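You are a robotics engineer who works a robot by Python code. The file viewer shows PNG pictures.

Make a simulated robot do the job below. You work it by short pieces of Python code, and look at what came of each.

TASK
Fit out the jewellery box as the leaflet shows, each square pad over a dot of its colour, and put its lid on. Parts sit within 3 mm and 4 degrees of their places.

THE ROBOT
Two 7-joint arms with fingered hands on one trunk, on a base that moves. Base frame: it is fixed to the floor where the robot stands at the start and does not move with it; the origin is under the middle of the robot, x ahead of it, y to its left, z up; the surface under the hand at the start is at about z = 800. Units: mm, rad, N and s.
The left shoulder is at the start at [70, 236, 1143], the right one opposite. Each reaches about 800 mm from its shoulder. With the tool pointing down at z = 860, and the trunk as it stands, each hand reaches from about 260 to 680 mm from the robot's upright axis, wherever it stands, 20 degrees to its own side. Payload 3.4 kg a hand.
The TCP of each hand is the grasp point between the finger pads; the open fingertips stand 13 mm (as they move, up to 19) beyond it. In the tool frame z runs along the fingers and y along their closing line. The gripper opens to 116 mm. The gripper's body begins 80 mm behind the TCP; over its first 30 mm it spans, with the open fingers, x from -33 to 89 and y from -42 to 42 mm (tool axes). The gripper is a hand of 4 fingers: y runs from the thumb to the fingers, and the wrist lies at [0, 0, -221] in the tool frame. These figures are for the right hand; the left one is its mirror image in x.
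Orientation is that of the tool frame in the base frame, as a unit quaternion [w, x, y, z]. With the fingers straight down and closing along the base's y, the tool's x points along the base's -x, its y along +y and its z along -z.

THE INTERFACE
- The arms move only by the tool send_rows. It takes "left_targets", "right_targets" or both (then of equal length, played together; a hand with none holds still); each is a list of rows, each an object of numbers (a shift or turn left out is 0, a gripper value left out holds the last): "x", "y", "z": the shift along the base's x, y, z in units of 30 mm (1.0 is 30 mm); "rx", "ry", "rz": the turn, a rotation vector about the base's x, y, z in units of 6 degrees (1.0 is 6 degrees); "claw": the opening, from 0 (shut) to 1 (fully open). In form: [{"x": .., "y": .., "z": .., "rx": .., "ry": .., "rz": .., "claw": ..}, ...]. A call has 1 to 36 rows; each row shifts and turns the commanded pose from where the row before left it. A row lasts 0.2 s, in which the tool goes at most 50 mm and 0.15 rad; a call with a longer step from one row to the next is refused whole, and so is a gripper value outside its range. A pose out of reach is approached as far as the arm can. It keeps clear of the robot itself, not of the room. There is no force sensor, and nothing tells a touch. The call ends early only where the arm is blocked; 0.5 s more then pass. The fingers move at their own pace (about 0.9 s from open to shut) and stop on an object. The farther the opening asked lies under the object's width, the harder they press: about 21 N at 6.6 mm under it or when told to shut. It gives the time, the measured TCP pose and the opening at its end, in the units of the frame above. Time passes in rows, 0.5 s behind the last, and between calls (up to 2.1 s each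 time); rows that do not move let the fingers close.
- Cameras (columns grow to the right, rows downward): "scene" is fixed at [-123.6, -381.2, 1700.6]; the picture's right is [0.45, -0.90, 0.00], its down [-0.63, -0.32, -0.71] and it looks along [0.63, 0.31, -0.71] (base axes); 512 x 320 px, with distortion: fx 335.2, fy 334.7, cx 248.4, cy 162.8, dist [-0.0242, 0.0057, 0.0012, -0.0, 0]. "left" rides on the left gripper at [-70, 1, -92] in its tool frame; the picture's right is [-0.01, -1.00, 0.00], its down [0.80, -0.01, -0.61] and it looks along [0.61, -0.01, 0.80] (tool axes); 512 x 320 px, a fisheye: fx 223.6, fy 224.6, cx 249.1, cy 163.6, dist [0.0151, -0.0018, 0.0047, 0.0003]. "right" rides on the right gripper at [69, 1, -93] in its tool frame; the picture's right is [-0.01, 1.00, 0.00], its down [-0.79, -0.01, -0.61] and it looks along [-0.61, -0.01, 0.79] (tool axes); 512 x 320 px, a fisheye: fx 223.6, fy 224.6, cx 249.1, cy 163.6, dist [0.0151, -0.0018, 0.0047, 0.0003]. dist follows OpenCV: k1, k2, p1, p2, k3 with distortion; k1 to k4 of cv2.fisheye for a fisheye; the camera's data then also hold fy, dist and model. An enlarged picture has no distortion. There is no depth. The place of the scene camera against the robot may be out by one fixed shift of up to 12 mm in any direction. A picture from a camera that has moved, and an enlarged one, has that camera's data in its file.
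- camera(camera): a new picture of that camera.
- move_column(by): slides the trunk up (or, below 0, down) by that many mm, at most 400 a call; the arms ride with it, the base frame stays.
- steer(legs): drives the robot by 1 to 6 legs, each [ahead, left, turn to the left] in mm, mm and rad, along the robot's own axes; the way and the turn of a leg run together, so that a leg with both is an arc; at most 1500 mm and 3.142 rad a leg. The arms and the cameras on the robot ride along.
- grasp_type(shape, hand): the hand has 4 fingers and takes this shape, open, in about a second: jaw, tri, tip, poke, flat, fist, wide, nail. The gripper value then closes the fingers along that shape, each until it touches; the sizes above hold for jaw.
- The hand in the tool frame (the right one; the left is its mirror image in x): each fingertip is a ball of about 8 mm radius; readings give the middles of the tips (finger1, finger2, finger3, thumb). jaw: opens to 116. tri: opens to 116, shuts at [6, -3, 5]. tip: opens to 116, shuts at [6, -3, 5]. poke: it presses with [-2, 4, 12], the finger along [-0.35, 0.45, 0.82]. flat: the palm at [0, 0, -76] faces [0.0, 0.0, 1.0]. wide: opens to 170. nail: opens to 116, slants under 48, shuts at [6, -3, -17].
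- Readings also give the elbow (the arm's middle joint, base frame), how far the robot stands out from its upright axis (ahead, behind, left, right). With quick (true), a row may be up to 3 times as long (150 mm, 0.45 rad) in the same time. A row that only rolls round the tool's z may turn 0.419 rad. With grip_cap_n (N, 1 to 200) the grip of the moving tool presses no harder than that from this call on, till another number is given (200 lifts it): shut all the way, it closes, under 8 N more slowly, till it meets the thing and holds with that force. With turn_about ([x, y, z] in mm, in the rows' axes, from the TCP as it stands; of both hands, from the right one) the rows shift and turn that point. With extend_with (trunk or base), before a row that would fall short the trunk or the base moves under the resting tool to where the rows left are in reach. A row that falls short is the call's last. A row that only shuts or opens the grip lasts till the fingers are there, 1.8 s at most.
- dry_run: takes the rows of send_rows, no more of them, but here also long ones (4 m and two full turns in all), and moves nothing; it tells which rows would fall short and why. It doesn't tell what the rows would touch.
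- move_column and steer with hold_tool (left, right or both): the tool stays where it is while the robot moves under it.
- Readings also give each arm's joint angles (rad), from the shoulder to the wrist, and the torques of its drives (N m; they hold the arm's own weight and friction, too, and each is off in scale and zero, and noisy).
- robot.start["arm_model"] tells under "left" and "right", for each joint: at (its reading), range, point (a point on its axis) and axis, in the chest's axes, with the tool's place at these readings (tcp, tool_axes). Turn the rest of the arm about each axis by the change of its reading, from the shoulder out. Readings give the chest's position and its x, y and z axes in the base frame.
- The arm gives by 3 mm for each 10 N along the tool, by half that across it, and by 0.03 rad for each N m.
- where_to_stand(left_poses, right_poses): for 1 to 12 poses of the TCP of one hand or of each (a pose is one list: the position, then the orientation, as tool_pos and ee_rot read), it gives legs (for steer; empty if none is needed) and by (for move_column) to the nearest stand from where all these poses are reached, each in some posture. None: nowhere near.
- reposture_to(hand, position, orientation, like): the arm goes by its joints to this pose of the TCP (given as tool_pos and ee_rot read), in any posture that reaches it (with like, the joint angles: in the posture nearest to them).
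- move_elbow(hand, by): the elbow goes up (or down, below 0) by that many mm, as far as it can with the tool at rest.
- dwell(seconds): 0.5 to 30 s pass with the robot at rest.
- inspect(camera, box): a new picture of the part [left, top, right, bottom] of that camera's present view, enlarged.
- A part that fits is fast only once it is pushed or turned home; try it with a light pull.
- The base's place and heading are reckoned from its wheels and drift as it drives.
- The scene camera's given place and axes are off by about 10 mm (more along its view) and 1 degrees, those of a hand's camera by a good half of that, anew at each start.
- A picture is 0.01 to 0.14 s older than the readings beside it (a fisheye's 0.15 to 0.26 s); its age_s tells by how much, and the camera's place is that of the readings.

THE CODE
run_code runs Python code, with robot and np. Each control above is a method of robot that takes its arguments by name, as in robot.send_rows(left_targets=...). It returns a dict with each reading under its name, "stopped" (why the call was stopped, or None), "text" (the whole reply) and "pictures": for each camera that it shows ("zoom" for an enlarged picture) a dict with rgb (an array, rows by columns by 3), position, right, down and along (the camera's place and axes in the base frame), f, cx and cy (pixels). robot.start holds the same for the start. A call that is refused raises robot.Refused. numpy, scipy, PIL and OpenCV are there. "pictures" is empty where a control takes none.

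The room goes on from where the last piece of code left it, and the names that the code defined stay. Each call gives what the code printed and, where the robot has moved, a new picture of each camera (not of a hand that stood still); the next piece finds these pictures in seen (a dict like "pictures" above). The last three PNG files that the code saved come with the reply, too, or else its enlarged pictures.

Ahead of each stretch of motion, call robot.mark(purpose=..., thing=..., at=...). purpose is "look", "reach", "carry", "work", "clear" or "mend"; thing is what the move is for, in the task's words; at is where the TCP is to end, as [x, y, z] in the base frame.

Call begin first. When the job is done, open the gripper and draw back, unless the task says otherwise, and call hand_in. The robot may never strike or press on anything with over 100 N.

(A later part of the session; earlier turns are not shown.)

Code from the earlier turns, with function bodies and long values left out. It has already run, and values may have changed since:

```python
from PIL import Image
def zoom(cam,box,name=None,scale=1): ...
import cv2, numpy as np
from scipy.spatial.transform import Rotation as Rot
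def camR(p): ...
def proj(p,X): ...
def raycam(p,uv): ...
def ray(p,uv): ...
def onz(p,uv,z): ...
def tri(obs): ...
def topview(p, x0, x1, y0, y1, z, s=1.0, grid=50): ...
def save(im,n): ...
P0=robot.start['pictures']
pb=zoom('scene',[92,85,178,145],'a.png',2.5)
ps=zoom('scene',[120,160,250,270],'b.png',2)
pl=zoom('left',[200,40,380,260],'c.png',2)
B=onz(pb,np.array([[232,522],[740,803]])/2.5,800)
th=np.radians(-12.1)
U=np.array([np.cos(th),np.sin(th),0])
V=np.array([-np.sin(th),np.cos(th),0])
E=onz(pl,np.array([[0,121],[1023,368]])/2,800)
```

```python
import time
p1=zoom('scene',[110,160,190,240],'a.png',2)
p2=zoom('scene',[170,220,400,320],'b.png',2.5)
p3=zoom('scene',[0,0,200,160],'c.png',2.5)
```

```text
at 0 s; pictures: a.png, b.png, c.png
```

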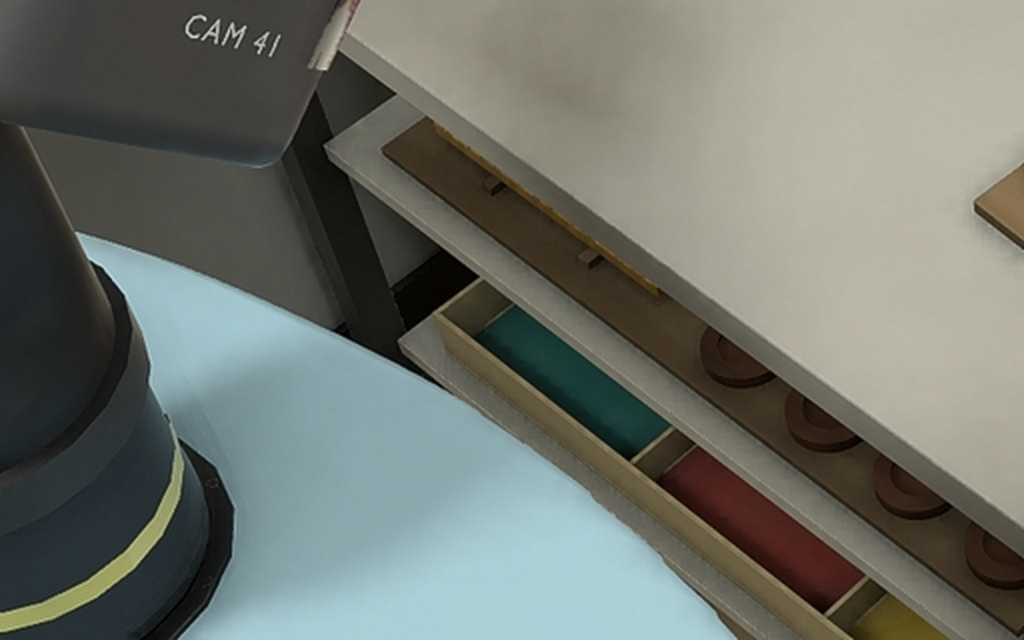

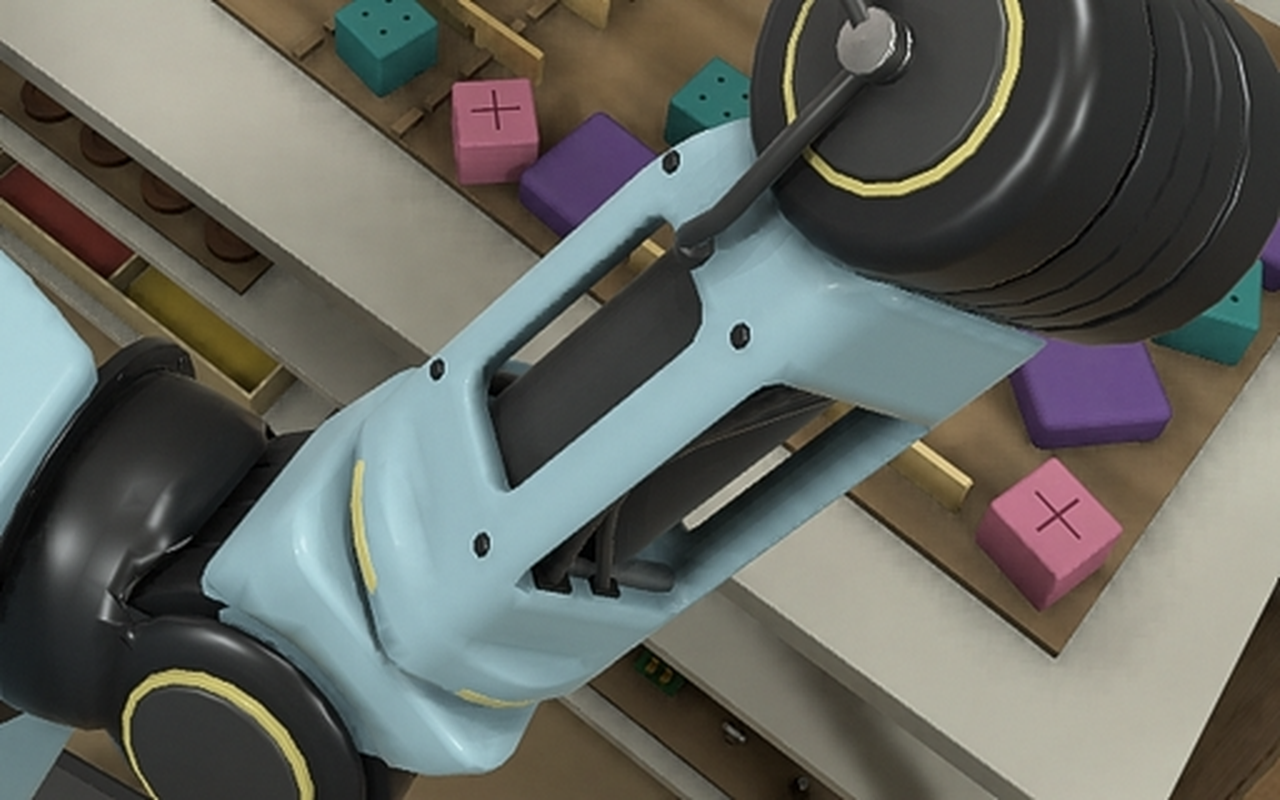

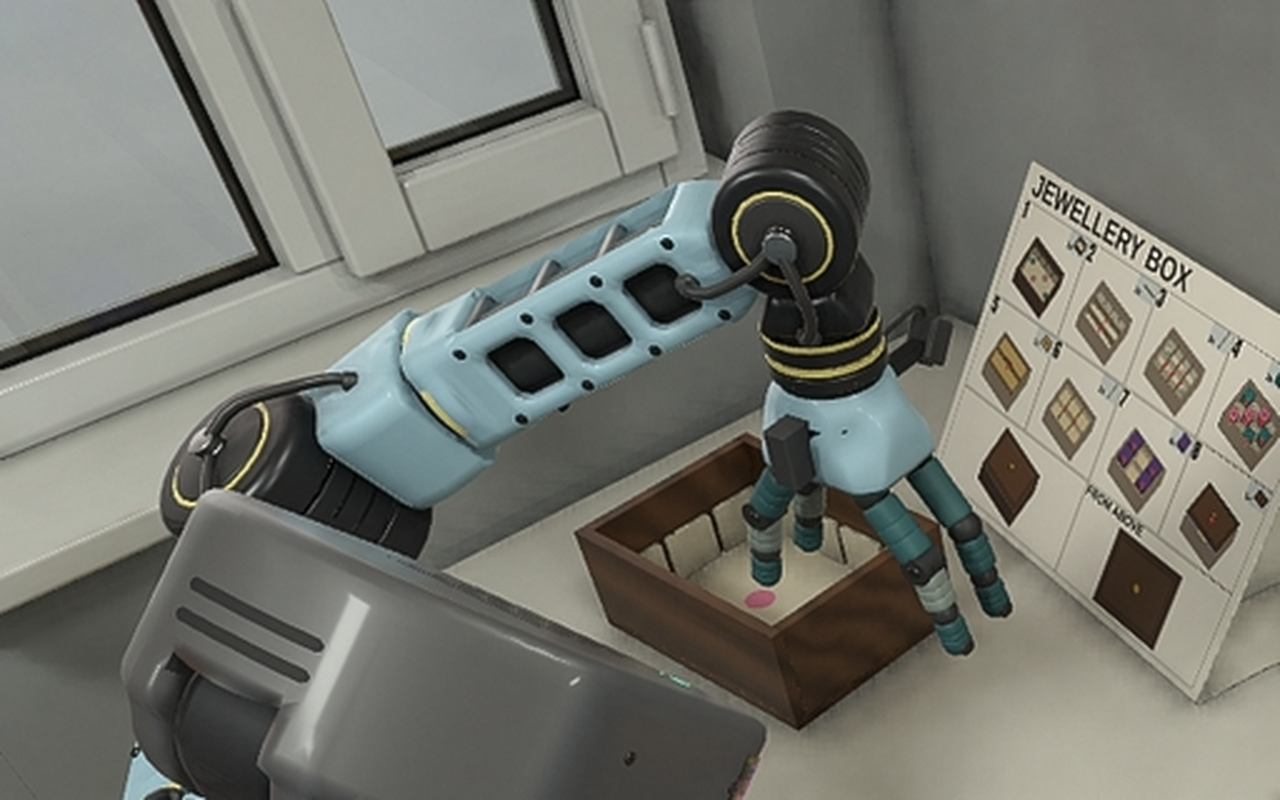

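```python
def uv_(X): X=np.atleast_2d(X); return np.c_[X@U,X@V,X[:,2]].round(0).tolist()
print('table left edge',uv_(onz(p3,np.array([[445,570],[750,425],[945,315]])/2.5,800)))
print('leaflet bottom',uv_(onz(p3,np.array([[1197,700],[950,510]])/2.5,800)))
for z in (1000,1030,1060,1090): print('leaflet top left',z,uv_(onz(p3,np.array([[1033,162]])/2.5,z)))
for z in (900,950,1000): print('sill',z,uv_(onz(p3,np.array([[0,600],[170,525]])/2.5,z)))
print('leg foot',uv_(onz(p1,np.array([[400,355],[395,300],[450,262]])/2,0)))
for z in (300,400,500,600,650): print('shelves',z,uv_(onz(p1,np.array([[325,147],[398,342]])/2,z)),uv_(onz(p2,np.array([[690,800],[560,700],[810,800]])/2.5,z)))
print(proj(p3,[[516.7,190.8,1210.9],[446,189,1119],[446-60,189,1211]])*2.5)
AM=robot.start['arm_model']
def fk(hand,q,full=False):
    m=AM[hand];R=np.eye(3);t=np.zeros(3);pts=[];axs=[]
    for i in range(7):
        a=np.array(m['axis'][i]);a=a/np.linalg.norm(a);p=np.array(m['point'][i])
        pts.append(R@p+t);axs.append(R@a)
        Ri=Rot.from_rotvec(a*(q[i]-m['at'][i])).as_matrix()
        t=t+R@(p-Ri@p);R=R@Ri
    X=R@np.array(m['tcp'])+t;Rt=R@np.array(m['tool_axes']).T
    return (X,Rt,np.array(pts),np.array(axs)) if full else (X,Rt)
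for h in ('left','right'):
    X,Rt,pts,axs=fk(h,AM[h]['at'],True);print(np.linalg.norm(pts[3]-pts[1]),np.linalg.norm(pts[5]-pts[3]),np.linalg.norm(X-pts[5]))
    q=np.array(AM[h]['at']);q[3]=0.035;X,Rt,pts,axs=fk(h,q,True);print('straight',np.linalg.norm(pts[5]-pts[1]))
```

```text
table left edge [[409.0, 976.0, 800.0], [735.0, 958.0, 800.0], [1012.0, 972.0, 800.0]]
leaflet bottom [[701.0, 323.0, 800.0], [759.0, 688.0, 800.0]]
leaflet top left 1000 [[1043.0, 830.0, 1000.0]]
leaflet top left 1030 [[996.0, 778.0, 1030.0]]
leaflet top left 1060 [[950.0, 725.0, 1060.0]]
leaflet top left 1090 [[904.0, 673.0, 1090.0]]
sill 900 [[118.0, 1063.0, 900.0], [250.0, 1060.0, 900.0]]
sill 950 [[108.0, 971.0, 950.0], [231.0, 969.0, 950.0]]
sill 1000 [[98.0, 880.0, 1000.0], [213.0, 878.0, 1000.0]]
leg foot [[541.0, 985.0, 0.0], [574.0, 1034.0, 0.0], [628.0, 1031.0, 0.0]]
shelves 300 [[522.0, 932.0, 300.0], [444.0, 751.0, 300.0]] [[432.0, -253.0, 300.0], [431.0, -140.0, 300.0], [485.0, -320.0, 300.0]]
shelves 400 [[482.0, 837.0, 400.0], [410.0, 669.0, 400.0]] [[398.0, -264.0, 400.0], [397.0, -159.0, 400.0], [448.0, -326.0, 400.0]]
shelves 500 [[442.0, 742.0, 500.0], [375.0, 587.0, 500.0]] [[364.0, -274.0, 500.0], [363.0, -177.0, 500.0], [410.0, -331.0, 500.0]]
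shelves 600 [[402.0, 647.0, 600.0], [340.0, 504.0, 600.0]] [[331.0, -284.0, 600.0], [330.0, -196.0, 600.0], [372.0, -337.0, 600.0]]
shelves 650 [[382.0, 600.0, 650.0], [323.0, 463.0, 650.0]] [[314.0, -290.0, 650.0], [313.0, -205.0, 650.0], [354.0, -340.0, 650.0]]
[[920.01 388.19]
 [876.75 587.22]
 [771.28 507.79]]
275.0843870524098 304.83119919063404 221.40182926073578
straight 577.9855627168234
275.01981746776 304.79304454006166 221.40334234152834
straight 577.8697448535079
at 0 s; pictures: none, as the robot has not moved
```

```python
pr1=zoom('right',[120,35,245,80],'a.png',2)
pr2=zoom('right',[260,85,365,170],'b.png',2)
ps1=zoom('scene',[215,150,305,225],'c.png',2.5)
print(pr1['f'],pr2['f'],ps1['f'])
for x in (0,60,130):
    d=ray(pl,[[250,470]])[0];t=(x-pl['position'][0])/d[0];print(x,pl['position']+t*d)
```

```text
712.2 939.2 1427.8
0 [  0.    56.31 913.16]
60 [ 60.    71.93 947.74]
130 [130.    90.15 988.07]
at 0 s; pictures: a.png, b.png, c.png
```

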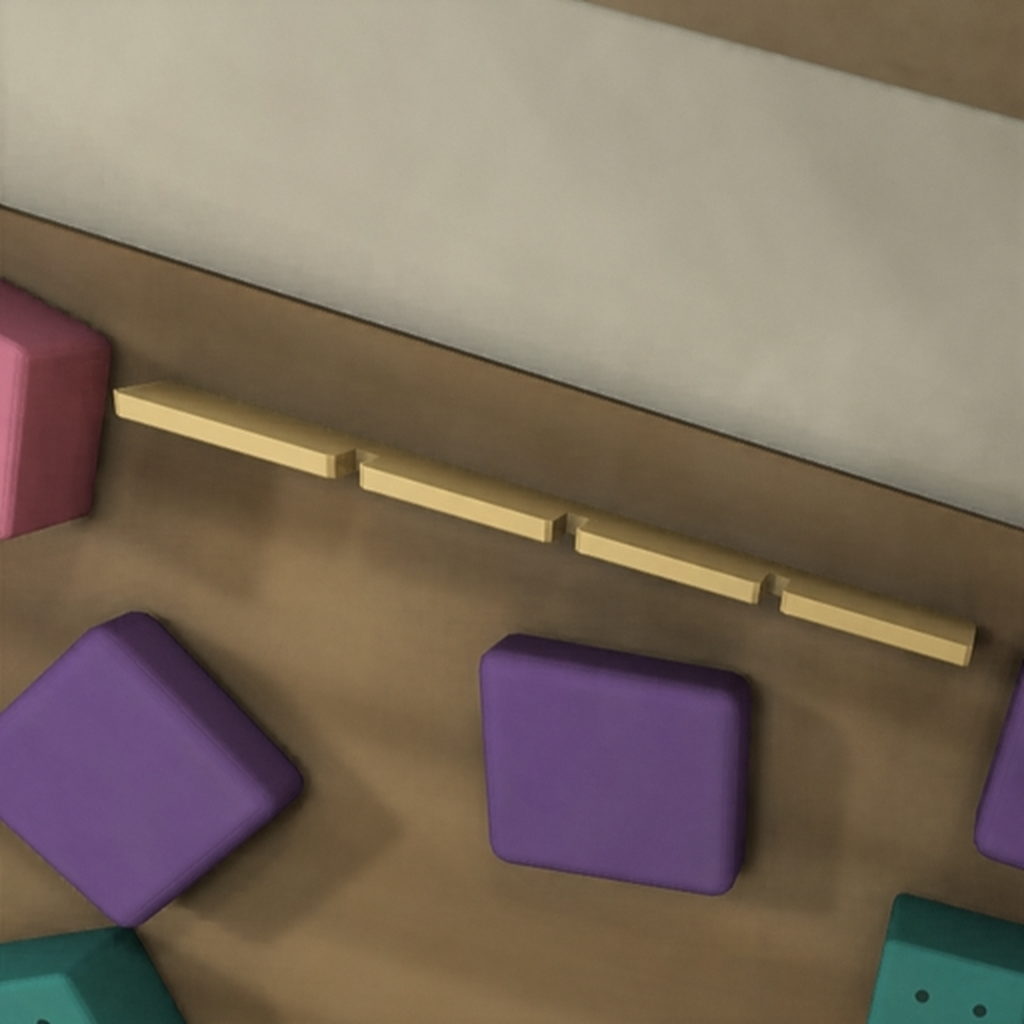

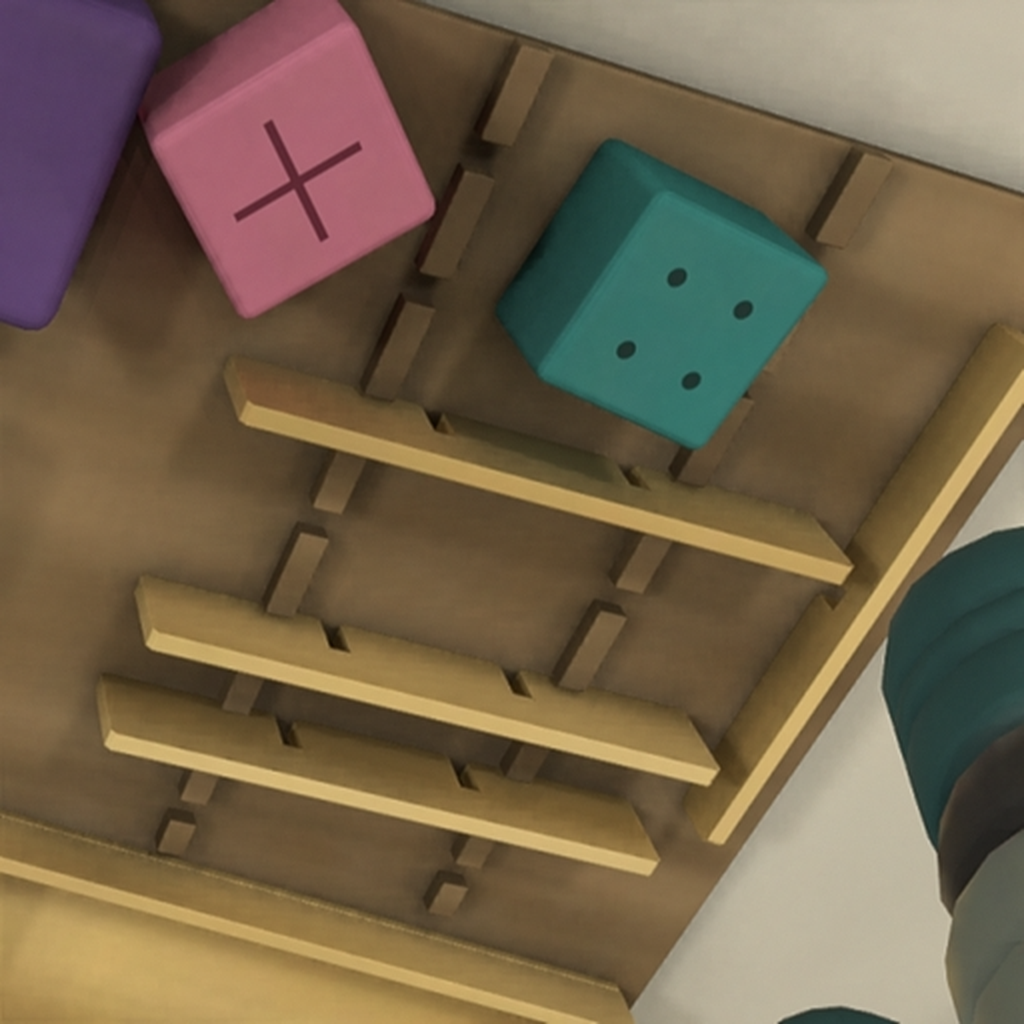

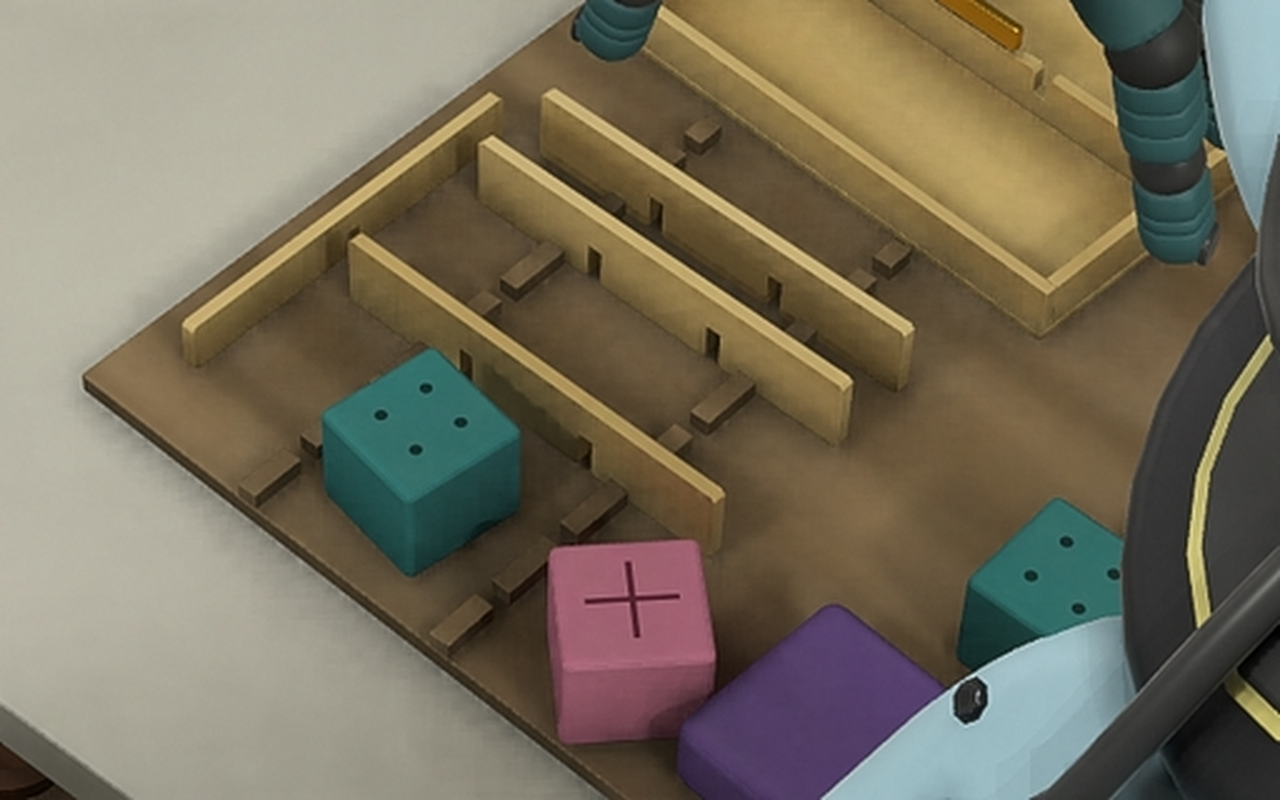

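```python
def vert(p,bot,top,z0):
    B=onz(p,[bot],z0)[0];d=ray(p,[top])[0];o=p['position']
    t=np.dot((B-o)[:2],d[:2])/np.dot(d[:2],d[:2]);return B.round(1),(o+t*d).round(1)
s=2.5
print('board',vert(ps1,np.array([84,388])/s,np.array([84,377])/s,800))
print('SD2 h',vert(ps1,np.array([836,445])/s,np.array([840,388])/s,804))
print('SD3 h',vert(ps1,np.array([897,392])/s,np.array([903,336])/s,804))
print('TD1 h',vert(ps1,np.array([193,368])/s,np.array([192,332])/s,804))
print('teal h',vert(ps1,np.array([412,577])/s,np.array([411,498])/s,804))
print('tray h',vert(ps1,np.array([1040,339])/s,np.array([1047,294])/s,804))
print(tri([(ps1,np.array([632,598])/s),(pr2,np.array([297,182])/2)]))
print(tri([(ps1,np.array([421,419])/s),(pr2,np.array([685,329])/2)]))
print(tri([(ps1,np.array([847,382])/s),(pr2,np.array([150,637])/2)]))
print(tri([(ps1,np.array([486,143])/s),(pr2,np.array([712,775])/2)]))
L=onz(pr1,np.array([[117,405],[347,470],[564,535],[770,597],[967,655]])/2,835);print(L,np.linalg.norm(np.diff(L,axis=0),axis=1))
T=onz(pr2,np.array([[243,320],[438,212],[348,18],[150,135]])/2,847);print(T,np.linalg.norm(np.diff(T,axis=0),axis=1))
```

```text
board (array([509.2,  94.7, 800. ]), array([509.5,  94.3, 805.5]))
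SD2 h (array([ 594.8, -139.9,  804. ]), array([ 594.7, -139.4,  832.3]))
SD3 h (array([ 624.9, -149.1,  804. ]), array([ 624.8, -149. ,  831.8]))
TD1 h (array([530.1,  64.7, 804. ]), array([530.5,  64. , 821.9]))
teal h (array([485.1, -41.2, 804. ]), array([485.4, -41.6, 843.3]))
tray h (array([ 668. , -183.2,  804. ]), array([ 668. , -183.2,  826.4]))
(array([ 498.4 , -110.85,  818.37]), [0.43129400354107006, 0.43129400354113284])
(array([531.98, -18.67, 821.29]), [1.822729480368892, 1.8227294803689251])
(array([ 626.54, -131.97,  798.74]), [1.0238862781352989, 1.0238862781352145])
(array([671.37,  28.34, 801.9 ]), [2.304161223905893, 2.30416122390592])
[[ 395.17 -423.78  835.  ]
 [ 409.54 -372.02  835.  ]
 [ 424.57 -321.04  835.  ]
 [ 439.61 -270.28  835.  ]
 [ 454.36 -219.39  835.  ]] [53.72 53.15 52.94 52.99]
[[ 518.84 -124.58  847.  ]
 [ 495.81  -85.72  847.  ]
 [ 457.18 -109.67  847.  ]
 [ 479.29 -147.48  847.  ]] [45.17 45.46 43.8 ]
at 0 s; pictures: none, as the robot has not moved
```

```python
from scipy.optimize import least_squares
def Rdown(psi):
    # tool pointing down, tool x at azimuth psi (deg)
    a=np.radians(psi);x=np.array([np.cos(a),np.sin(a),0]);z=np.array([0,0,-1.]);return np.array([x,np.cross(z,x),z]).T
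LIM=np.array(AM['right']['range'])
def ik(X,R,q0,hand='right',w=0.02):
    q0=np.clip(q0,LIM[:,0]+.02,LIM[:,1]-.02)
    def f(q):
        x,r=fk(hand,q);return np.r_[(x-X),200*Rot.from_matrix(r@R.T).as_rotvec(),w*10*(q-q0)]
    s=least_squares(f,q0,bounds=(LIM[:,0]+.01,LIM[:,1]-.01));return s.x,np.linalg.norm(s.fun[:6])
def tochest(X,psi,base):
    h=base[2];Rb=Rot.from_euler('z',h,degrees=True).as_matrix()
    return Rb.T@(np.array(X)-[base[0],base[1],0])-[4,0,1142],Rdown(psi-h)
def T2B(u,v): return (u*U+v*V)[:2]
targets={'boxfar':([757,621,830],261),'boxnear':([625,479,830],261),'boxSD':([697,602,830],171),'boxhigh':([690,550,980],261),'SD1':([575,-30,830],254),'SD3':([650,-65,830],254),'TD1':([600,50,830],164),'tray':([795,-105,830],254),'TD2':([910,-130,825],254),'p1':([520,-20,840],160),'p2':([487,-117,840],210),'p3':([555,-235,840],170),'c1':([487,-185,825],170),'c2':([485,-322,825],170)}
for base in ([*T2B(161,357),48],[*T2B(190,400),35],[*T2B(220,380),30]):
    print(np.round(base))
    for n,(X,psi) in targets.items():
        Xc,Rc=tochest(X,psi,base);q,e=ik(Xc,Rc,np.array([0,2.0,0.7,1.2,-0.5,1.2,1.0]))
        pts=fk('right',q,True)[2]
        print('  ',n,round(e,1),q,'sw',round(np.linalg.norm(pts[5]-pts[1])),'elbow',pts[3].round(0))
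```

```text
[232. 315.  48.]
   boxfar 54.2 [-1.14  2.56  0.7   1.56 -1.16  0.83  1.69] sw 451 elbow [ 292. -372.   80.]
   boxnear 0.0 [-0.94  2.56  0.54  2.13 -1.38  0.79  2.18] sw 331 elbow [ 272. -375.  119.]
   boxSD 59.8 [-1.14  2.56  0.67  1.57 -0.9   0.82  2.99] sw 449 elbow [ 292. -373.   79.]
   boxhigh 0.0 [-0.81  2.56  0.77  1.74 -0.98  1.22  1.78] sw 417 elbow [ 254. -371.  150.]
   SD1 0.0 [-0.56  2.35 -1.7   2.32 -1.69 -0.66  1.15] sw 283 elbow [ 155. -451.  148.]
   SD3 0.0 [ 0.58  2.54 -1.94  2.05 -0.83  0.48 -0.  ] sw 349 elbow [ -57. -414.  170.]
   TD1 2.1 [ 0.11  2.56 -1.71  2.5  -0.64  0.06  1.63] sw 237 elbow [  38. -411.  211.]
   tray 0.0 [ 0.38  2.15 -1.7   1.44 -0.43  0.74 -0.2 ] sw 472 elbow [  16. -480.  116.]
   TD2 0.0 [-0.6   1.64 -0.74  0.43 -0.25  1.2  -0.31] sw 576 elbow [  84. -510.  -12.]
   p1 0.0 [-0.6   2.3  -1.82  2.45 -1.57 -0.77  2.52] sw 252 elbow [ 152. -459.  137.]
   p2 0.0 [-1.14  1.92 -1.63  2.1  -1.53 -1.2   1.7 ] sw 338 elbow [ 128. -503.   30.]
   p3 0.0 [-1.14  1.72 -1.68  1.49 -1.66 -1.26  2.83] sw 463 elbow [  78. -511.    9.]
   c1 0.0 [-1.14  1.73 -1.65  1.78 -1.57 -1.22  2.53] sw 408 elbow [  81. -511.    9.]
   c2 2.8 [ 1.25  2.56 -2.56  0.91 -0.48  1.01  0.43] sw 544 elbow [-148. -401.   46.]
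[270. 351.  35.]
   boxfar 99.9 [-1.14  2.56  0.83  1.78 -1.33  0.74  1.78] sw 408 elbow [ 293. -370.   83.]
   boxnear 17.4 [-1.14  2.56  0.84  2.17 -1.53  0.93  2.21] sw 321 elbow [ 293. -370.   83.]
   boxSD 100.6 [-1.14  2.56  0.79  1.77 -1.01  0.72  2.99] sw 410 elbow [ 293. -370.   82.]
   boxhigh 17.8 [-1.14  2.56  1.26  1.81 -1.24  1.36  1.91] sw 402 elbow [ 291. -365.   94.]
   SD1 0.0 [-0.49  2.49 -1.54  2.38 -1.76 -0.48  1.13] sw 270 elbow [ 162. -425.  176.]
   SD3 0.0 [ 0.37  2.44 -1.68  2.11 -0.81  0.43 -0.  ] sw 335 elbow [  -6. -434.  177.]
   TD1 11.0 [ 0.78  2.56 -1.77  2.5  -1.62  0.68  2.34] sw 237 elbow [ -87. -411.  146.]
   tray 0.0 [-1.14  0.92  1.19  1.52 -1.83  1.53  0.24] sw 459 elbow [ -60. -470.  -70.]
   TD2 0.0 [-0.32  1.52 -0.05  0.69 -1.3   1.3  -0.04] sw 563 elbow [  90. -509.  -22.]
   p1 0.0 [-0.47  2.46 -1.72  2.49 -1.63 -0.56  2.46] sw 240 elbow [ 152. -430.  176.]
   p2 0.0 [-0.82  2.15 -1.75  2.15 -1.67 -0.96  1.66] sw 327 elbow [ 156. -480.   91.]
   p3 0.0 [ 0.79  2.47 -2.14  1.56 -0.57  0.73  0.76] sw 450 elbow [ -85. -425.  130.]
   c1 0.0 [-1.12  1.95 -1.58  1.84 -1.63 -1.13  2.48] sw 396 elbow [ 135. -501.   34.]
   c2 0.0 [ 1.34  2.56 -2.18  1.04 -0.97  1.08  0.62] sw 530 elbow [-146. -407.   33.]
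[295. 325.  30.]
   boxfar 145.7 [-1.14  2.56  0.89  1.88 -1.39  0.66  1.83] sw 388 elbow [ 293. -369.   84.]
   boxnear 59.3 [-1.14  2.56  0.9   2.21 -1.54  0.84  2.18] sw 311 elbow [ 293. -369.   84.]
   boxSD 143.2 [-1.14  2.56  0.84  1.86 -1.03  0.63  2.99] sw 391 elbow [ 293. -370.   83.]
   boxhigh 62.3 [-1.14  2.56  1.28  1.91 -1.27  1.2   1.93] sw 382 elbow [ 291. -364.   95.]
   SD1 4.6 [-0.06  2.54 -1.58  2.5  -2.32 -0.08  1.55] sw 237 elbow [  79. -414.  210.]
   SD3 0.0 [ 0.2   2.46 -1.49  2.27 -0.9   0.33  0.17] sw 297 elbow [  30. -430.  191.]
   TD1 34.5 [ 1.52  2.56 -2.01  2.5  -1.81  1.31  2.33] sw 237 elbow [-147. -409.   -1.]
   tray 0.0 [ 0.05  2.18 -1.13  1.7  -0.71  0.66  0.09] sw 423 elbow [  72. -476.  135.]
   TD2 0.0 [-0.35  1.78 -0.41  1.03 -0.95  1.07  0.1 ] sw 530 elbow [ 108. -506.   35.]
   p1 26.2 [-0.14  2.51 -1.77  2.5   1.09  0.3  -0.39] sw 237 elbow [  90. -420.  204.]
   p2 0.0 [-0.64  2.3  -1.77  2.32 -1.67 -0.78  1.53] sw 285 elbow [ 158. -459.  133.]
   p3 0.0 [ 0.55  2.46 -2.04  1.78 -0.42  0.57  0.69] sw 408 elbow [ -46. -429.  160.]
   c1 0.0 [-0.89  2.11 -1.65  2.03 -1.67 -0.97  2.36] sw 355 elbow [ 155. -486.   74.]
   c2 0.0 [ 1.12  2.56 -2.2   1.34 -0.86  0.9   0.67] sw 488 elbow [-134. -407.   78.]
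at 0 s; pictures: none, as the robot has not moved
```

```python
targets={'boxfar':([757,621,830],261),'boxfar2':([757,621,830],171),'boxnear':([625,479,830],171),'boxLD':([742,542,830],261),'boxLDb':([742,542,830],81),'boxhigh':([690,550,980],171),'LD1':([425,-321,825],74),'SD1':([575,-30,830],74),'SD3':([650,-65,830],74),'TD1':([600,50,830],164),'tray':([795,-105,830],74),'TD2':([910,-130,825],74),'p1':([520,-20,840],160),'p2':([487,-117,840],120),'p3':([555,-235,840],170),'c1':([487,-185,825],170),'c2':([485,-322,825],170),'lid':([700,-365,840],90)}
for base in ([*T2B(260,100),-30],[*T2B(300,80),-20],[*T2B(240,130),-40]):
    print(np.round(base))
    for n,(X,psi) in targets.items():
        Xc,Rc=tochest(X,psi,base)
        best=None
        for j7 in (-2,0,2):
            q,e=ik(Xc,Rc,np.array([1.7,0.8,-1.3,1.2,-1.3,1.4,j7]),'left')
            if best is None or e<best[1]-.5: best=(q,e)
        q,e=best
        pts=fk('left',q,True)[2]
        print('  ',n,Xc[:2].round(),round(e,1),q,'sw',round(np.linalg.norm(pts[5]-pts[1])),'elbow',pts[3].round(0))
```

```text
[275.  43. -30.]
   boxfar [124. 741.] 0.0 [ 1.34  2.01 -1.83  1.14 -1.27  1.19 -0.57] sw 517 elbow [-23. 496.  14.]
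   boxfar2 [124. 741.] 0.0 [ 1.45  2.02 -1.86  1.14 -1.35  1.24 -2.13] sw 517 elbow [-28. 494.   3.]
   boxnear [ 81. 552.] 0.0 [ 1.18  2.56 -1.84  2.14 -1.54  0.99 -1.68] sw 329 elbow [-133.  410.   74.]
   boxLD [151. 665.] 0.0 [ 1.3   2.16 -1.77  1.58 -1.42  1.15 -0.26] sw 447 elbow [-59. 479.  29.]
   boxLDb [151. 665.] 0.0 [ 1.35  2.17 -1.78  1.58 -1.44  1.18  2.89] sw 447 elbow [-61. 478.  23.]
   boxhigh [102. 646.] 0.0 [ 1.54  2.41 -1.39  1.74 -1.52  1.73 -1.86] sw 416 elbow [-117.  440.   11.]
   LD1 [ 308. -241.] 27.7 [ 1.18 -0.39 -1.57  1.22 -1.96  1.48 -1.29] sw 506 elbow [291. 105. -90.]
   SD1 [292.  86.] 0.0 [ 1.38  0.69 -1.74  2.32 -1.88  1.46 -1.24] sw 285 elbow [291. 388. -48.]
   SD3 [375.  94.] 0.0 [ 1.42  0.67 -1.72  2.04 -1.78  1.41 -1.5 ] sw 351 elbow [296. 383. -37.]
   TD1 [274. 168.] 0.8 [ 0.61  1.   -1.04  2.5  -2.11  1.74 -0.01] sw 237 elbow [ 176.  454. -128.]
   tray [520. 131.] 0.0 [ 1.45  0.53 -1.69  1.43 -1.65  1.38 -1.99] sw 474 elbow [315. 350. -32.]
   TD2 [632. 167.] 0.0 [ 1.41  0.08 -1.62  0.38 -1.57  1.4  -2.59] sw 578 elbow [338. 229. -44.]
   p1 [240.  68.] 0.0 [ 1.17  0.61 -1.61  2.44 -1.98  1.65  0.43] sw 254 elbow [289. 368. -93.]
   p2 [260. -33.] 0.0 [ 1.36  0.2  -1.7   2.09 -1.83  1.52 -0.18] sw 341 elbow [334. 262. -59.]
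   p3 [ 377. -101.] 0.0 [ 1.43 -0.03 -1.69  1.48 -1.7   1.45  0.31] sw 465 elbow [336. 198. -40.]
   c1 [294. -92.] 0.0 [ 1.28  0.01 -1.66  1.77 -1.87  1.54  0.56] sw 410 elbow [329. 211. -79.]
   c2 [ 360. -211.] 12.5 [ 1.25 -0.39 -1.57  1.06 -1.89  1.49  0.24] sw 527 elbow [297. 105. -75.]
   lid [ 568. -141.] 38.9 [ 1.4  -0.39 -1.57  0.45 -1.71  1.31 -1.77] sw 575 elbow [305. 105. -41.]
[310.  15. -20.]
   boxfar [209. 722.] 0.0 [ 1.33  1.86 -1.76  1.16 -1.33  1.22 -0.55] sw 514 elbow [ 17. 506.   7.]
   boxfar2 [209. 722.] 0.0 [ 1.39  1.86 -1.79  1.16 -1.36  1.24 -2.12] sw 514 elbow [ 15. 506.   3.]
   boxnear [133. 543.] 0.0 [ 1.31  2.44 -1.81  2.14 -1.62  1.12 -1.68] sw 327 elbow [-118.  435.   42.]
   boxLD [222. 643.] 0.0 [ 1.33  2.01 -1.73  1.6  -1.47  1.2  -0.25] sw 444 elbow [-22. 496.  18.]
   boxLDb [222. 643.] 0.0 [ 1.35  2.01 -1.74  1.6  -1.48  1.21  2.89] sw 444 elbow [-23. 495.  16.]
   boxhigh [170. 632.] 0.0 [ 1.54  2.24 -1.38  1.75 -1.52  1.73 -1.86] sw 414 elbow [-81. 467.  11.]
   LD1 [ 219. -277.] 55.1 [ 1.   -0.39 -1.57  1.43 -2.14  1.5  -1.29] sw 473 elbow [ 271.  105. -129.]
   SD1 [260.  48.] 0.0 [ 1.39  0.51 -1.77  2.32 -1.89  1.47 -1.23] sw 285 elbow [314. 345. -51.]
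   SD3 [343.  41.] 0.0 [ 1.43  0.49 -1.74  2.05 -1.79  1.42 -1.49] sw 350 elbow [319. 340. -38.]
   TD1 [257. 132.] 1.7 [ 0.37  0.72 -0.9   2.5  -2.31  2.   -0.19] sw 237 elbow [ 165.  400. -198.]
   tray [493.  53.] 0.0 [ 1.46  0.36 -1.71  1.44 -1.65  1.39 -1.98] sw 472 elbow [331. 305. -33.]
   TD2 [609.  69.] 0.0 [ 1.41 -0.06 -1.64  0.44 -1.58  1.4  -2.56] sw 576 elbow [334. 190. -44.]
   p1 [205.  39.] 0.0 [ 1.15  0.44 -1.64  2.44 -2.01  1.7   0.41] sw 254 elbow [ 304.  326. -108.]
   p2 [207. -64.] 0.0 [ 1.36  0.02 -1.74  2.09 -1.83  1.53 -0.18] sw 341 elbow [334. 213. -61.]
   p3 [ 312. -151.] 0.0 [ 1.43 -0.21 -1.72  1.48 -1.69  1.44  0.31] sw 465 elbow [325. 150. -39.]
   c1 [ 231. -128.] 0.0 [ 1.26 -0.16 -1.7   1.77 -1.88  1.56  0.56] sw 410 elbow [319. 164. -83.]
   c2 [ 276. -257.] 38.7 [ 1.13 -0.39 -1.57  1.3  -2.02  1.48  0.29] sw 494 elbow [ 286.  105. -102.]
   lid [ 492. -224.] 51.4 [ 1.36 -0.39 -1.57  0.74 -1.78  1.3  -1.65] sw 559 elbow [304. 105. -49.]
[262.  77. -40.]
   boxfar [ 25. 735.] 0.0 [ 1.35  2.22 -1.9   1.2  -1.24  1.16 -0.57] sw 509 elbow [-75. 471.  23.]
   boxfar2 [ 25. 735.] 0.0 [ 1.5   2.25 -1.89  1.2  -1.39  1.24 -2.12] sw 509 elbow [-84. 466.   2.]
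   boxnear [ 16. 541.] 0.0 [ 0.56  2.56 -1.89  2.16 -0.98  0.45 -1.95] sw 323 elbow [-54. 410. 175.]
   boxLD [ 65. 665.] 0.0 [ 1.24  2.35 -1.83  1.63 -1.34  1.07 -0.28] sw 439 elbow [-100.  449.   49.]
   boxLDb [ 65. 665.] 0.0 [ 1.34  2.37 -1.84  1.63 -1.42  1.14  2.88] sw 439 elbow [-108.  446.   33.]
   boxhigh [ 20. 638.] 3.5 [ 1.87  2.56 -1.36  1.76 -1.76  2.   -1.89] sw 413 elbow [-138.  411.  -58.]
   LD1 [ 377. -200.] 7.4 [ 1.27 -0.39 -1.57  1.01 -1.87  1.49 -1.31] sw 533 elbow [298. 105. -72.]
   SD1 [304. 119.] 0.0 [ 1.36  0.83 -1.72  2.34 -1.88  1.45 -1.19] sw 280 elbow [267. 419. -46.]
   SD3 [384. 141.] 0.0 [ 1.41  0.83 -1.7   2.08 -1.79  1.41 -1.45] sw 344 elbow [270. 418. -36.]
   TD1 [272. 197.] 6.5 [ 0.08  0.81 -0.48  2.5  -2.29  2.   -0.14] sw 237 elbow [ 109.  424. -196.]
   tray [521. 203.] 0.0 [ 1.44  0.71 -1.67  1.48 -1.65  1.38 -1.94] sw 464 elbow [290. 393. -31.]
   TD2 [625. 258.] 0.0 [ 1.41  0.37 -1.62  0.62 -1.57  1.39 -2.46] sw 567 elbow [329. 307. -42.]
   p1 [256.  92.] 0.0 [ 1.18  0.73 -1.58  2.45 -1.97  1.62  0.49] sw 251 elbow [274. 396. -85.]
   p2 [293.  -4.] 0.0 [ 1.36  0.33 -1.68  2.09 -1.83  1.52 -0.14] sw 339 elbow [328. 298. -59.]
   p3 [421. -50.] 0.0 [ 1.43  0.12 -1.66  1.5  -1.7   1.45  0.34] sw 463 elbow [339. 240. -41.]
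   c1 [337. -56.] 0.0 [ 1.29  0.15 -1.62  1.78 -1.86  1.54  0.59] sw 409 elbow [331. 248. -77.]
   c2 [ 423. -162.] 0.0 [ 1.41 -0.35 -1.72  0.92 -1.63  1.4   0.24] sw 543 elbow [311. 116. -43.]
   lid [616. -57.] 32.0 [ 1.46 -0.39 -2.02  0.2  -1.2   1.28 -1.86] sw 580 elbow [307. 108. -37.]
at 0 s; pictures: none, as the robot has not moved
```

```python
from scipy.spatial.transform import Slerp
S={'last':robot.start}
def q2R(q): return Rot.from_quat([q[1],q[2],q[3],q[0]]).as_matrix()
def R2q(R): q=Rot.from_matrix(R).as_quat();return [q[3],q[0],q[1],q[2]]
def pose(h='left',r=None):
    r=r or S['last'];return np.array(r[h+'_tool_pos'],float),q2R(r[h+'_ee_rot'])
def psi_of(R): return np.degrees(np.arctan2(R[1,0],R[0,0]))%360
def mkrows(p0,R0,wps,c0=None,vmax=42,wmax=0.13,acc=14,blend=25):
    # wps: list of (pos,R,claw or None); rounded corners, eased ends
    P=[np.array(p0,float)]+[np.array(w[0],float) for w in wps];Rs=[R0]+[w[1] for w in wps]
    C=[c0];
    for w in wps: C.append(w[2] if len(w)>2 and w[2] is not None else C[-1])
    seg=[max(np.linalg.norm(P[i+1]-P[i]),np.linalg.norm(Rot.from_matrix(Rs[i+1]@Rs[i].T).as_rotvec())*vmax/wmax,1e-3) for i in range(len(wps))]
    s=np.r_[0,np.cumsum(seg)];L=s[-1]
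    n=1
    while True:
        k=np.arange(n);st=np.minimum(vmax,acc*np.minimum(k+1,n-k))
        if st.sum()>=L-1e-6: break
        n+=1
    ss=np.cumsum(st)/st.sum()*L
    sl=Slerp(s,Rot.from_matrix(Rs));P=np.array(P)
    lin=lambda t:np.array([np.interp(t,s,P[:,j]) for j in range(3)]).T
    rows=[];pp=P[0];RR=R0
    for t in ss:
        t=min(t,L);b=min(blend,t,L-t);p=lin(t+np.linspace(-b,b,9)).mean(0);R=sl(t).as_matrix()
        d=(p-pp)/30;w=np.degrees(Rot.from_matrix(R@RR.T).as_rotvec())/6
        row=dict(x=d[0],y=d[1],z=d[2],rx=w[0],ry=w[1],rz=w[2])
        if C[-1] is not None and c0 is not None and any(abs(c-c0)>1e-6 for c in C): row['claw']=float(np.clip(np.interp(t,s,C),0,1))
        rows.append({a:float(v) for a,v in row.items()});pp=p;RR=R
    return rows
def show(r=None,h='left'):
    r=r or S['last'];p,R=pose(h,r)
    print(h,'pos',p,'psi %.2f'%psi_of(R),'tilt',np.degrees(R[:2,2]),'grip',r[h+'_grip_width'],'stopped',r['stopped'])
    print('  q',r[h+'_joint angles'],'elbow',r[h+'_elbow'],'base',r['robot x, y, heading'],'chest z',r['chest position'][2],'t',r['clock'])
p,R=pose('right')
rowsR=mkrows(p,R,[([300,-470,1130],Rdown(235))])
print(len(rowsR));print(robot.dry_run(right_targets=rowsR)['text'])
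pw=P0['left'];print(onz(pw,[[447,207],[480,245],[490,250]],0))
print(np.linalg.norm(np.diff(onz(p1,np.array([[492,185],[590,260]])/2,635),axis=0)),np.linalg.norm(np.diff(onz(ps1,np.array([[268,475],[462,622]])/2.5,810),axis=0)))
```

```text
10
every row is in reach
right fingertips at the last pose, as now bent (base frame): [[234.0, -448.0, 1125.0], [256.0, -417.0, 1125.0], [364.0, -493.0, 1125.0], [342.0, -524.0, 1125.0]]
[[-1023.05 -2151.33     0.  ]
 [-2520.59 -4739.1      0.  ]
 [-3116.27 -6016.62     0.  ]]
80.53887059295141 86.18647288147491
at 0 s; pictures: scene
```

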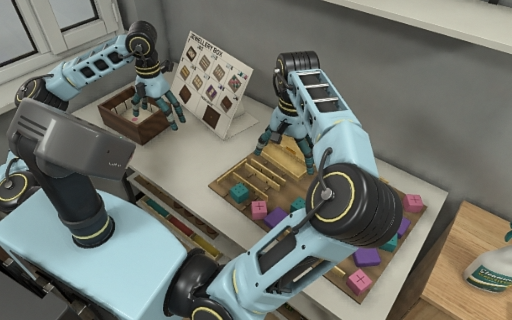

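```python
def snap(cam='left',box=(0,0,512,320),tile=80,K=4.0,r=None):
    # tiles of enlarged pictures, merged in one equidistant picture
    F=223.6*K;W=int(560*K);H=int(440*K);cx,cy=W/2,H/2
    gx,gy=np.meshgrid((np.arange(W)-cx)/F,(np.arange(H)-cy)/F);th=np.hypot(gx,gy)
    sc=np.where(th<1.45,np.tan(np.minimum(th,1.45))/np.maximum(th,1e-9),1e6);X=(gx*sc).astype(np.float32);Y=(gy*sc).astype(np.float32)
    out=np.zeros((H,W,3),np.uint8);best=np.zeros((H,W),np.float32);info=[]
    nx=int(np.ceil((box[2]-box[0])/tile));ny=int(np.ceil((box[3]-box[1])/tile))
    xs=np.linspace(box[0],box[2],nx+1);ys=np.linspace(box[1],box[3],ny+1)
    boxes=[[max(xs[i]-3,0),max(ys[j]-3,0),min(xs[i+1]+3,512),min(ys[j+1]+3,320)] for i in range(nx) for j in range(ny)]
    if box[1]==0: boxes+=[[a,0,a+130,12] for a in (95,185,275)]
    for b in boxes:
        try: p=zoom(cam,b)
        except Exception as e: info.append(str(e));continue
        h,w=p['rgb'].shape[:2];u=X*p['f']+p['cx'];v=Y*p['f']+p['cy']
        m=(u>1)&(u<w-2)&(v>1)&(v<h-2)&(p['f']>best)
        if m.any():
            ii,jj=np.where(m);a,b_,c,d=ii.min(),ii.max()+1,jj.min(),jj.max()+1
            im=cv2.remap(p['rgb'],u[a:b_,c:d].astype(np.float32),v[a:b_,c:d].astype(np.float32),cv2.INTER_CUBIC);mm=m[a:b_,c:d]
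            out[a:b_,c:d][mm]=im[mm];best[m]=p['f']
        info.append(round(p['f']))
    r=r or S['last']
    tp,tR=pose(cam,r)
    return dict(rgb=out,position=p['position'],right=p['right'],down=p['down'],along=p['along'],f=F,cx=cx,cy=cy,model='fisheye',dist=np.zeros(4),tp=tp,tR=tR,tips=np.array(r[cam+'_fingertips']),info=info,cam=cam,base=r['robot x, y, heading'])
t=time.time();VR0=snap('right');print(time.time()-t,VR0['info'])
VL0=snap('left')
save(cv2.resize(VR0['rgb'],None,fx=.6,fy=.6,interpolation=cv2.INTER_AREA),'a.png')
save(cv2.resize(VL0['rgb'],None,fx=.6,fy=.6,interpolation=cv2.INTER_AREA),'b.png')
```

```text
31.35246253013611 [306, 239, 233, 298, 626, 845, 861, 649, 861, 1174, 1189, 899, 980, 1255, 1269, 1018, 828, 1148, 1165, 866, 559, 770, 786, 581, 310, 239, 119, 301, 563, 703, 557]
at 0 s; pictures: a.png, b.png
```

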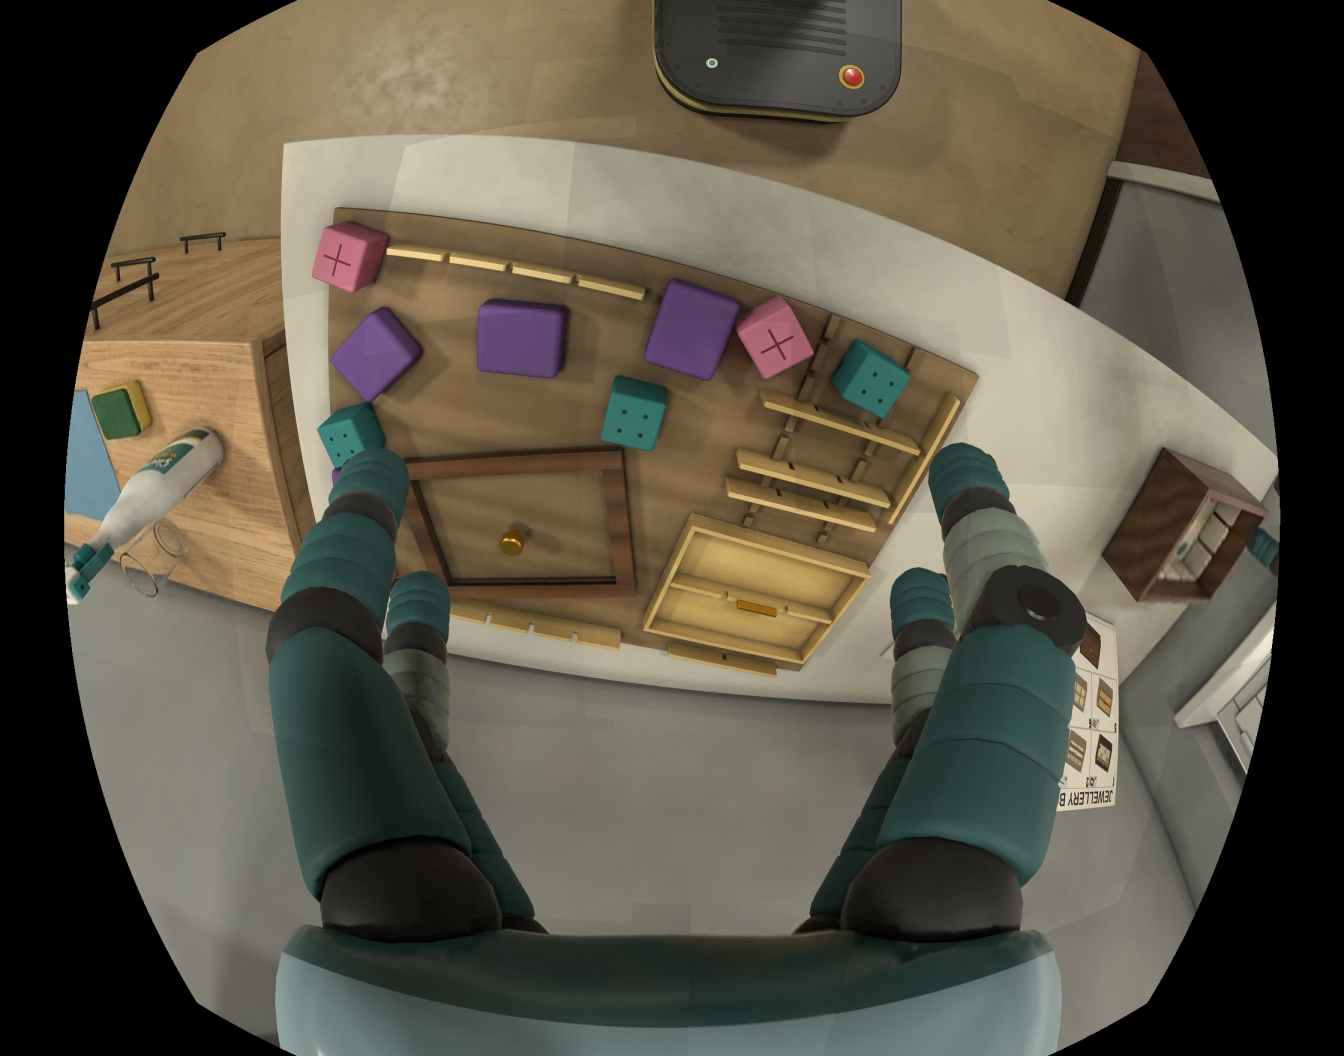

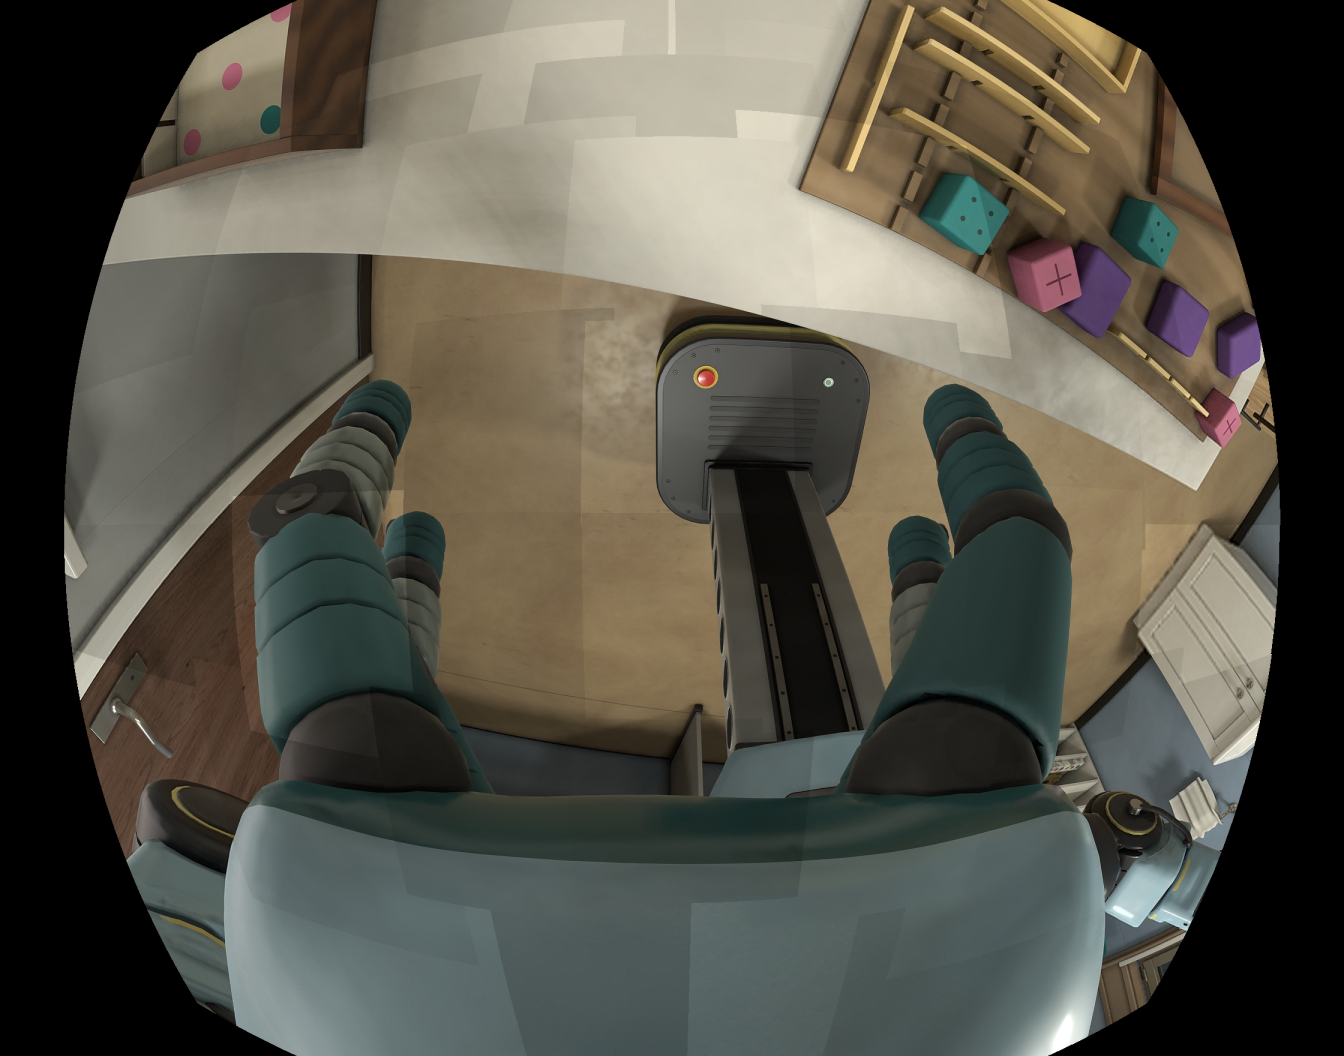

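```python
def nomext(v): return v['tR'].T@(v['position']-v['tp']), v['tR'].T@camR(v)
for v in (VL0,VR0): 
    t_,R_=nomext(v);print(t_,R_.T.round(4))
def crop(v,c,h,sc=1,pts=None):
    x0,y0=int(c[0]-h),int(c[1]-h);im=v['rgb'][y0:y0+2*h,x0:x0+2*h].copy();im=cv2.resize(im,None,fx=sc,fy=sc,interpolation=cv2.INTER_CUBIC)
    if pts is not None:
        for q in pts: cv2.circle(im,(int(round((q[0]-x0+.5)*sc-.5)),int(round((q[1]-y0+.5)*sc-.5))),1,(255,0,0),-1)
    return im
def sphere_outline(v,C,r,n=60):
    d=C-v['position'];D=np.linalg.norm(d);d=d/D;a=np.cross(d,[.3,.5,.8]);a/=np.linalg.norm(a);b=np.cross(d,a)
    t=np.linspace(0,2*np.pi,n,endpoint=False);al=np.arcsin(r/D)
    return proj(v,v['position']+100*(np.cos(al)*d+np.sin(al)*(np.cos(t)[:,None]*a+np.sin(t)[:,None]*b)))
for v,n in ((VL0,'a.png'),(VR0,'b.png')):
    im=v['rgb'].copy()
    for tp in v['tips']:
        for q in sphere_outline(v,v['tp']+v['tR']@tp,8): cv2.circle(im,(int(q[0]),int(q[1])),2,(255,0,0),-1)
    save(im[550:1250,400:1850],n)
```

```text
[-70.52   1.08 -91.74] [[-0.01 -1.    0.  ]
 [ 0.8  -0.01 -0.61]
 [ 0.61 -0.    0.8 ]]
[ 68.3    1.26 -92.5 ] [[-0.01  1.    0.  ]
 [-0.8  -0.01 -0.61]
 [-0.61 -0.01  0.8 ]]
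at 0 s; pictures: a.png, b.png
```

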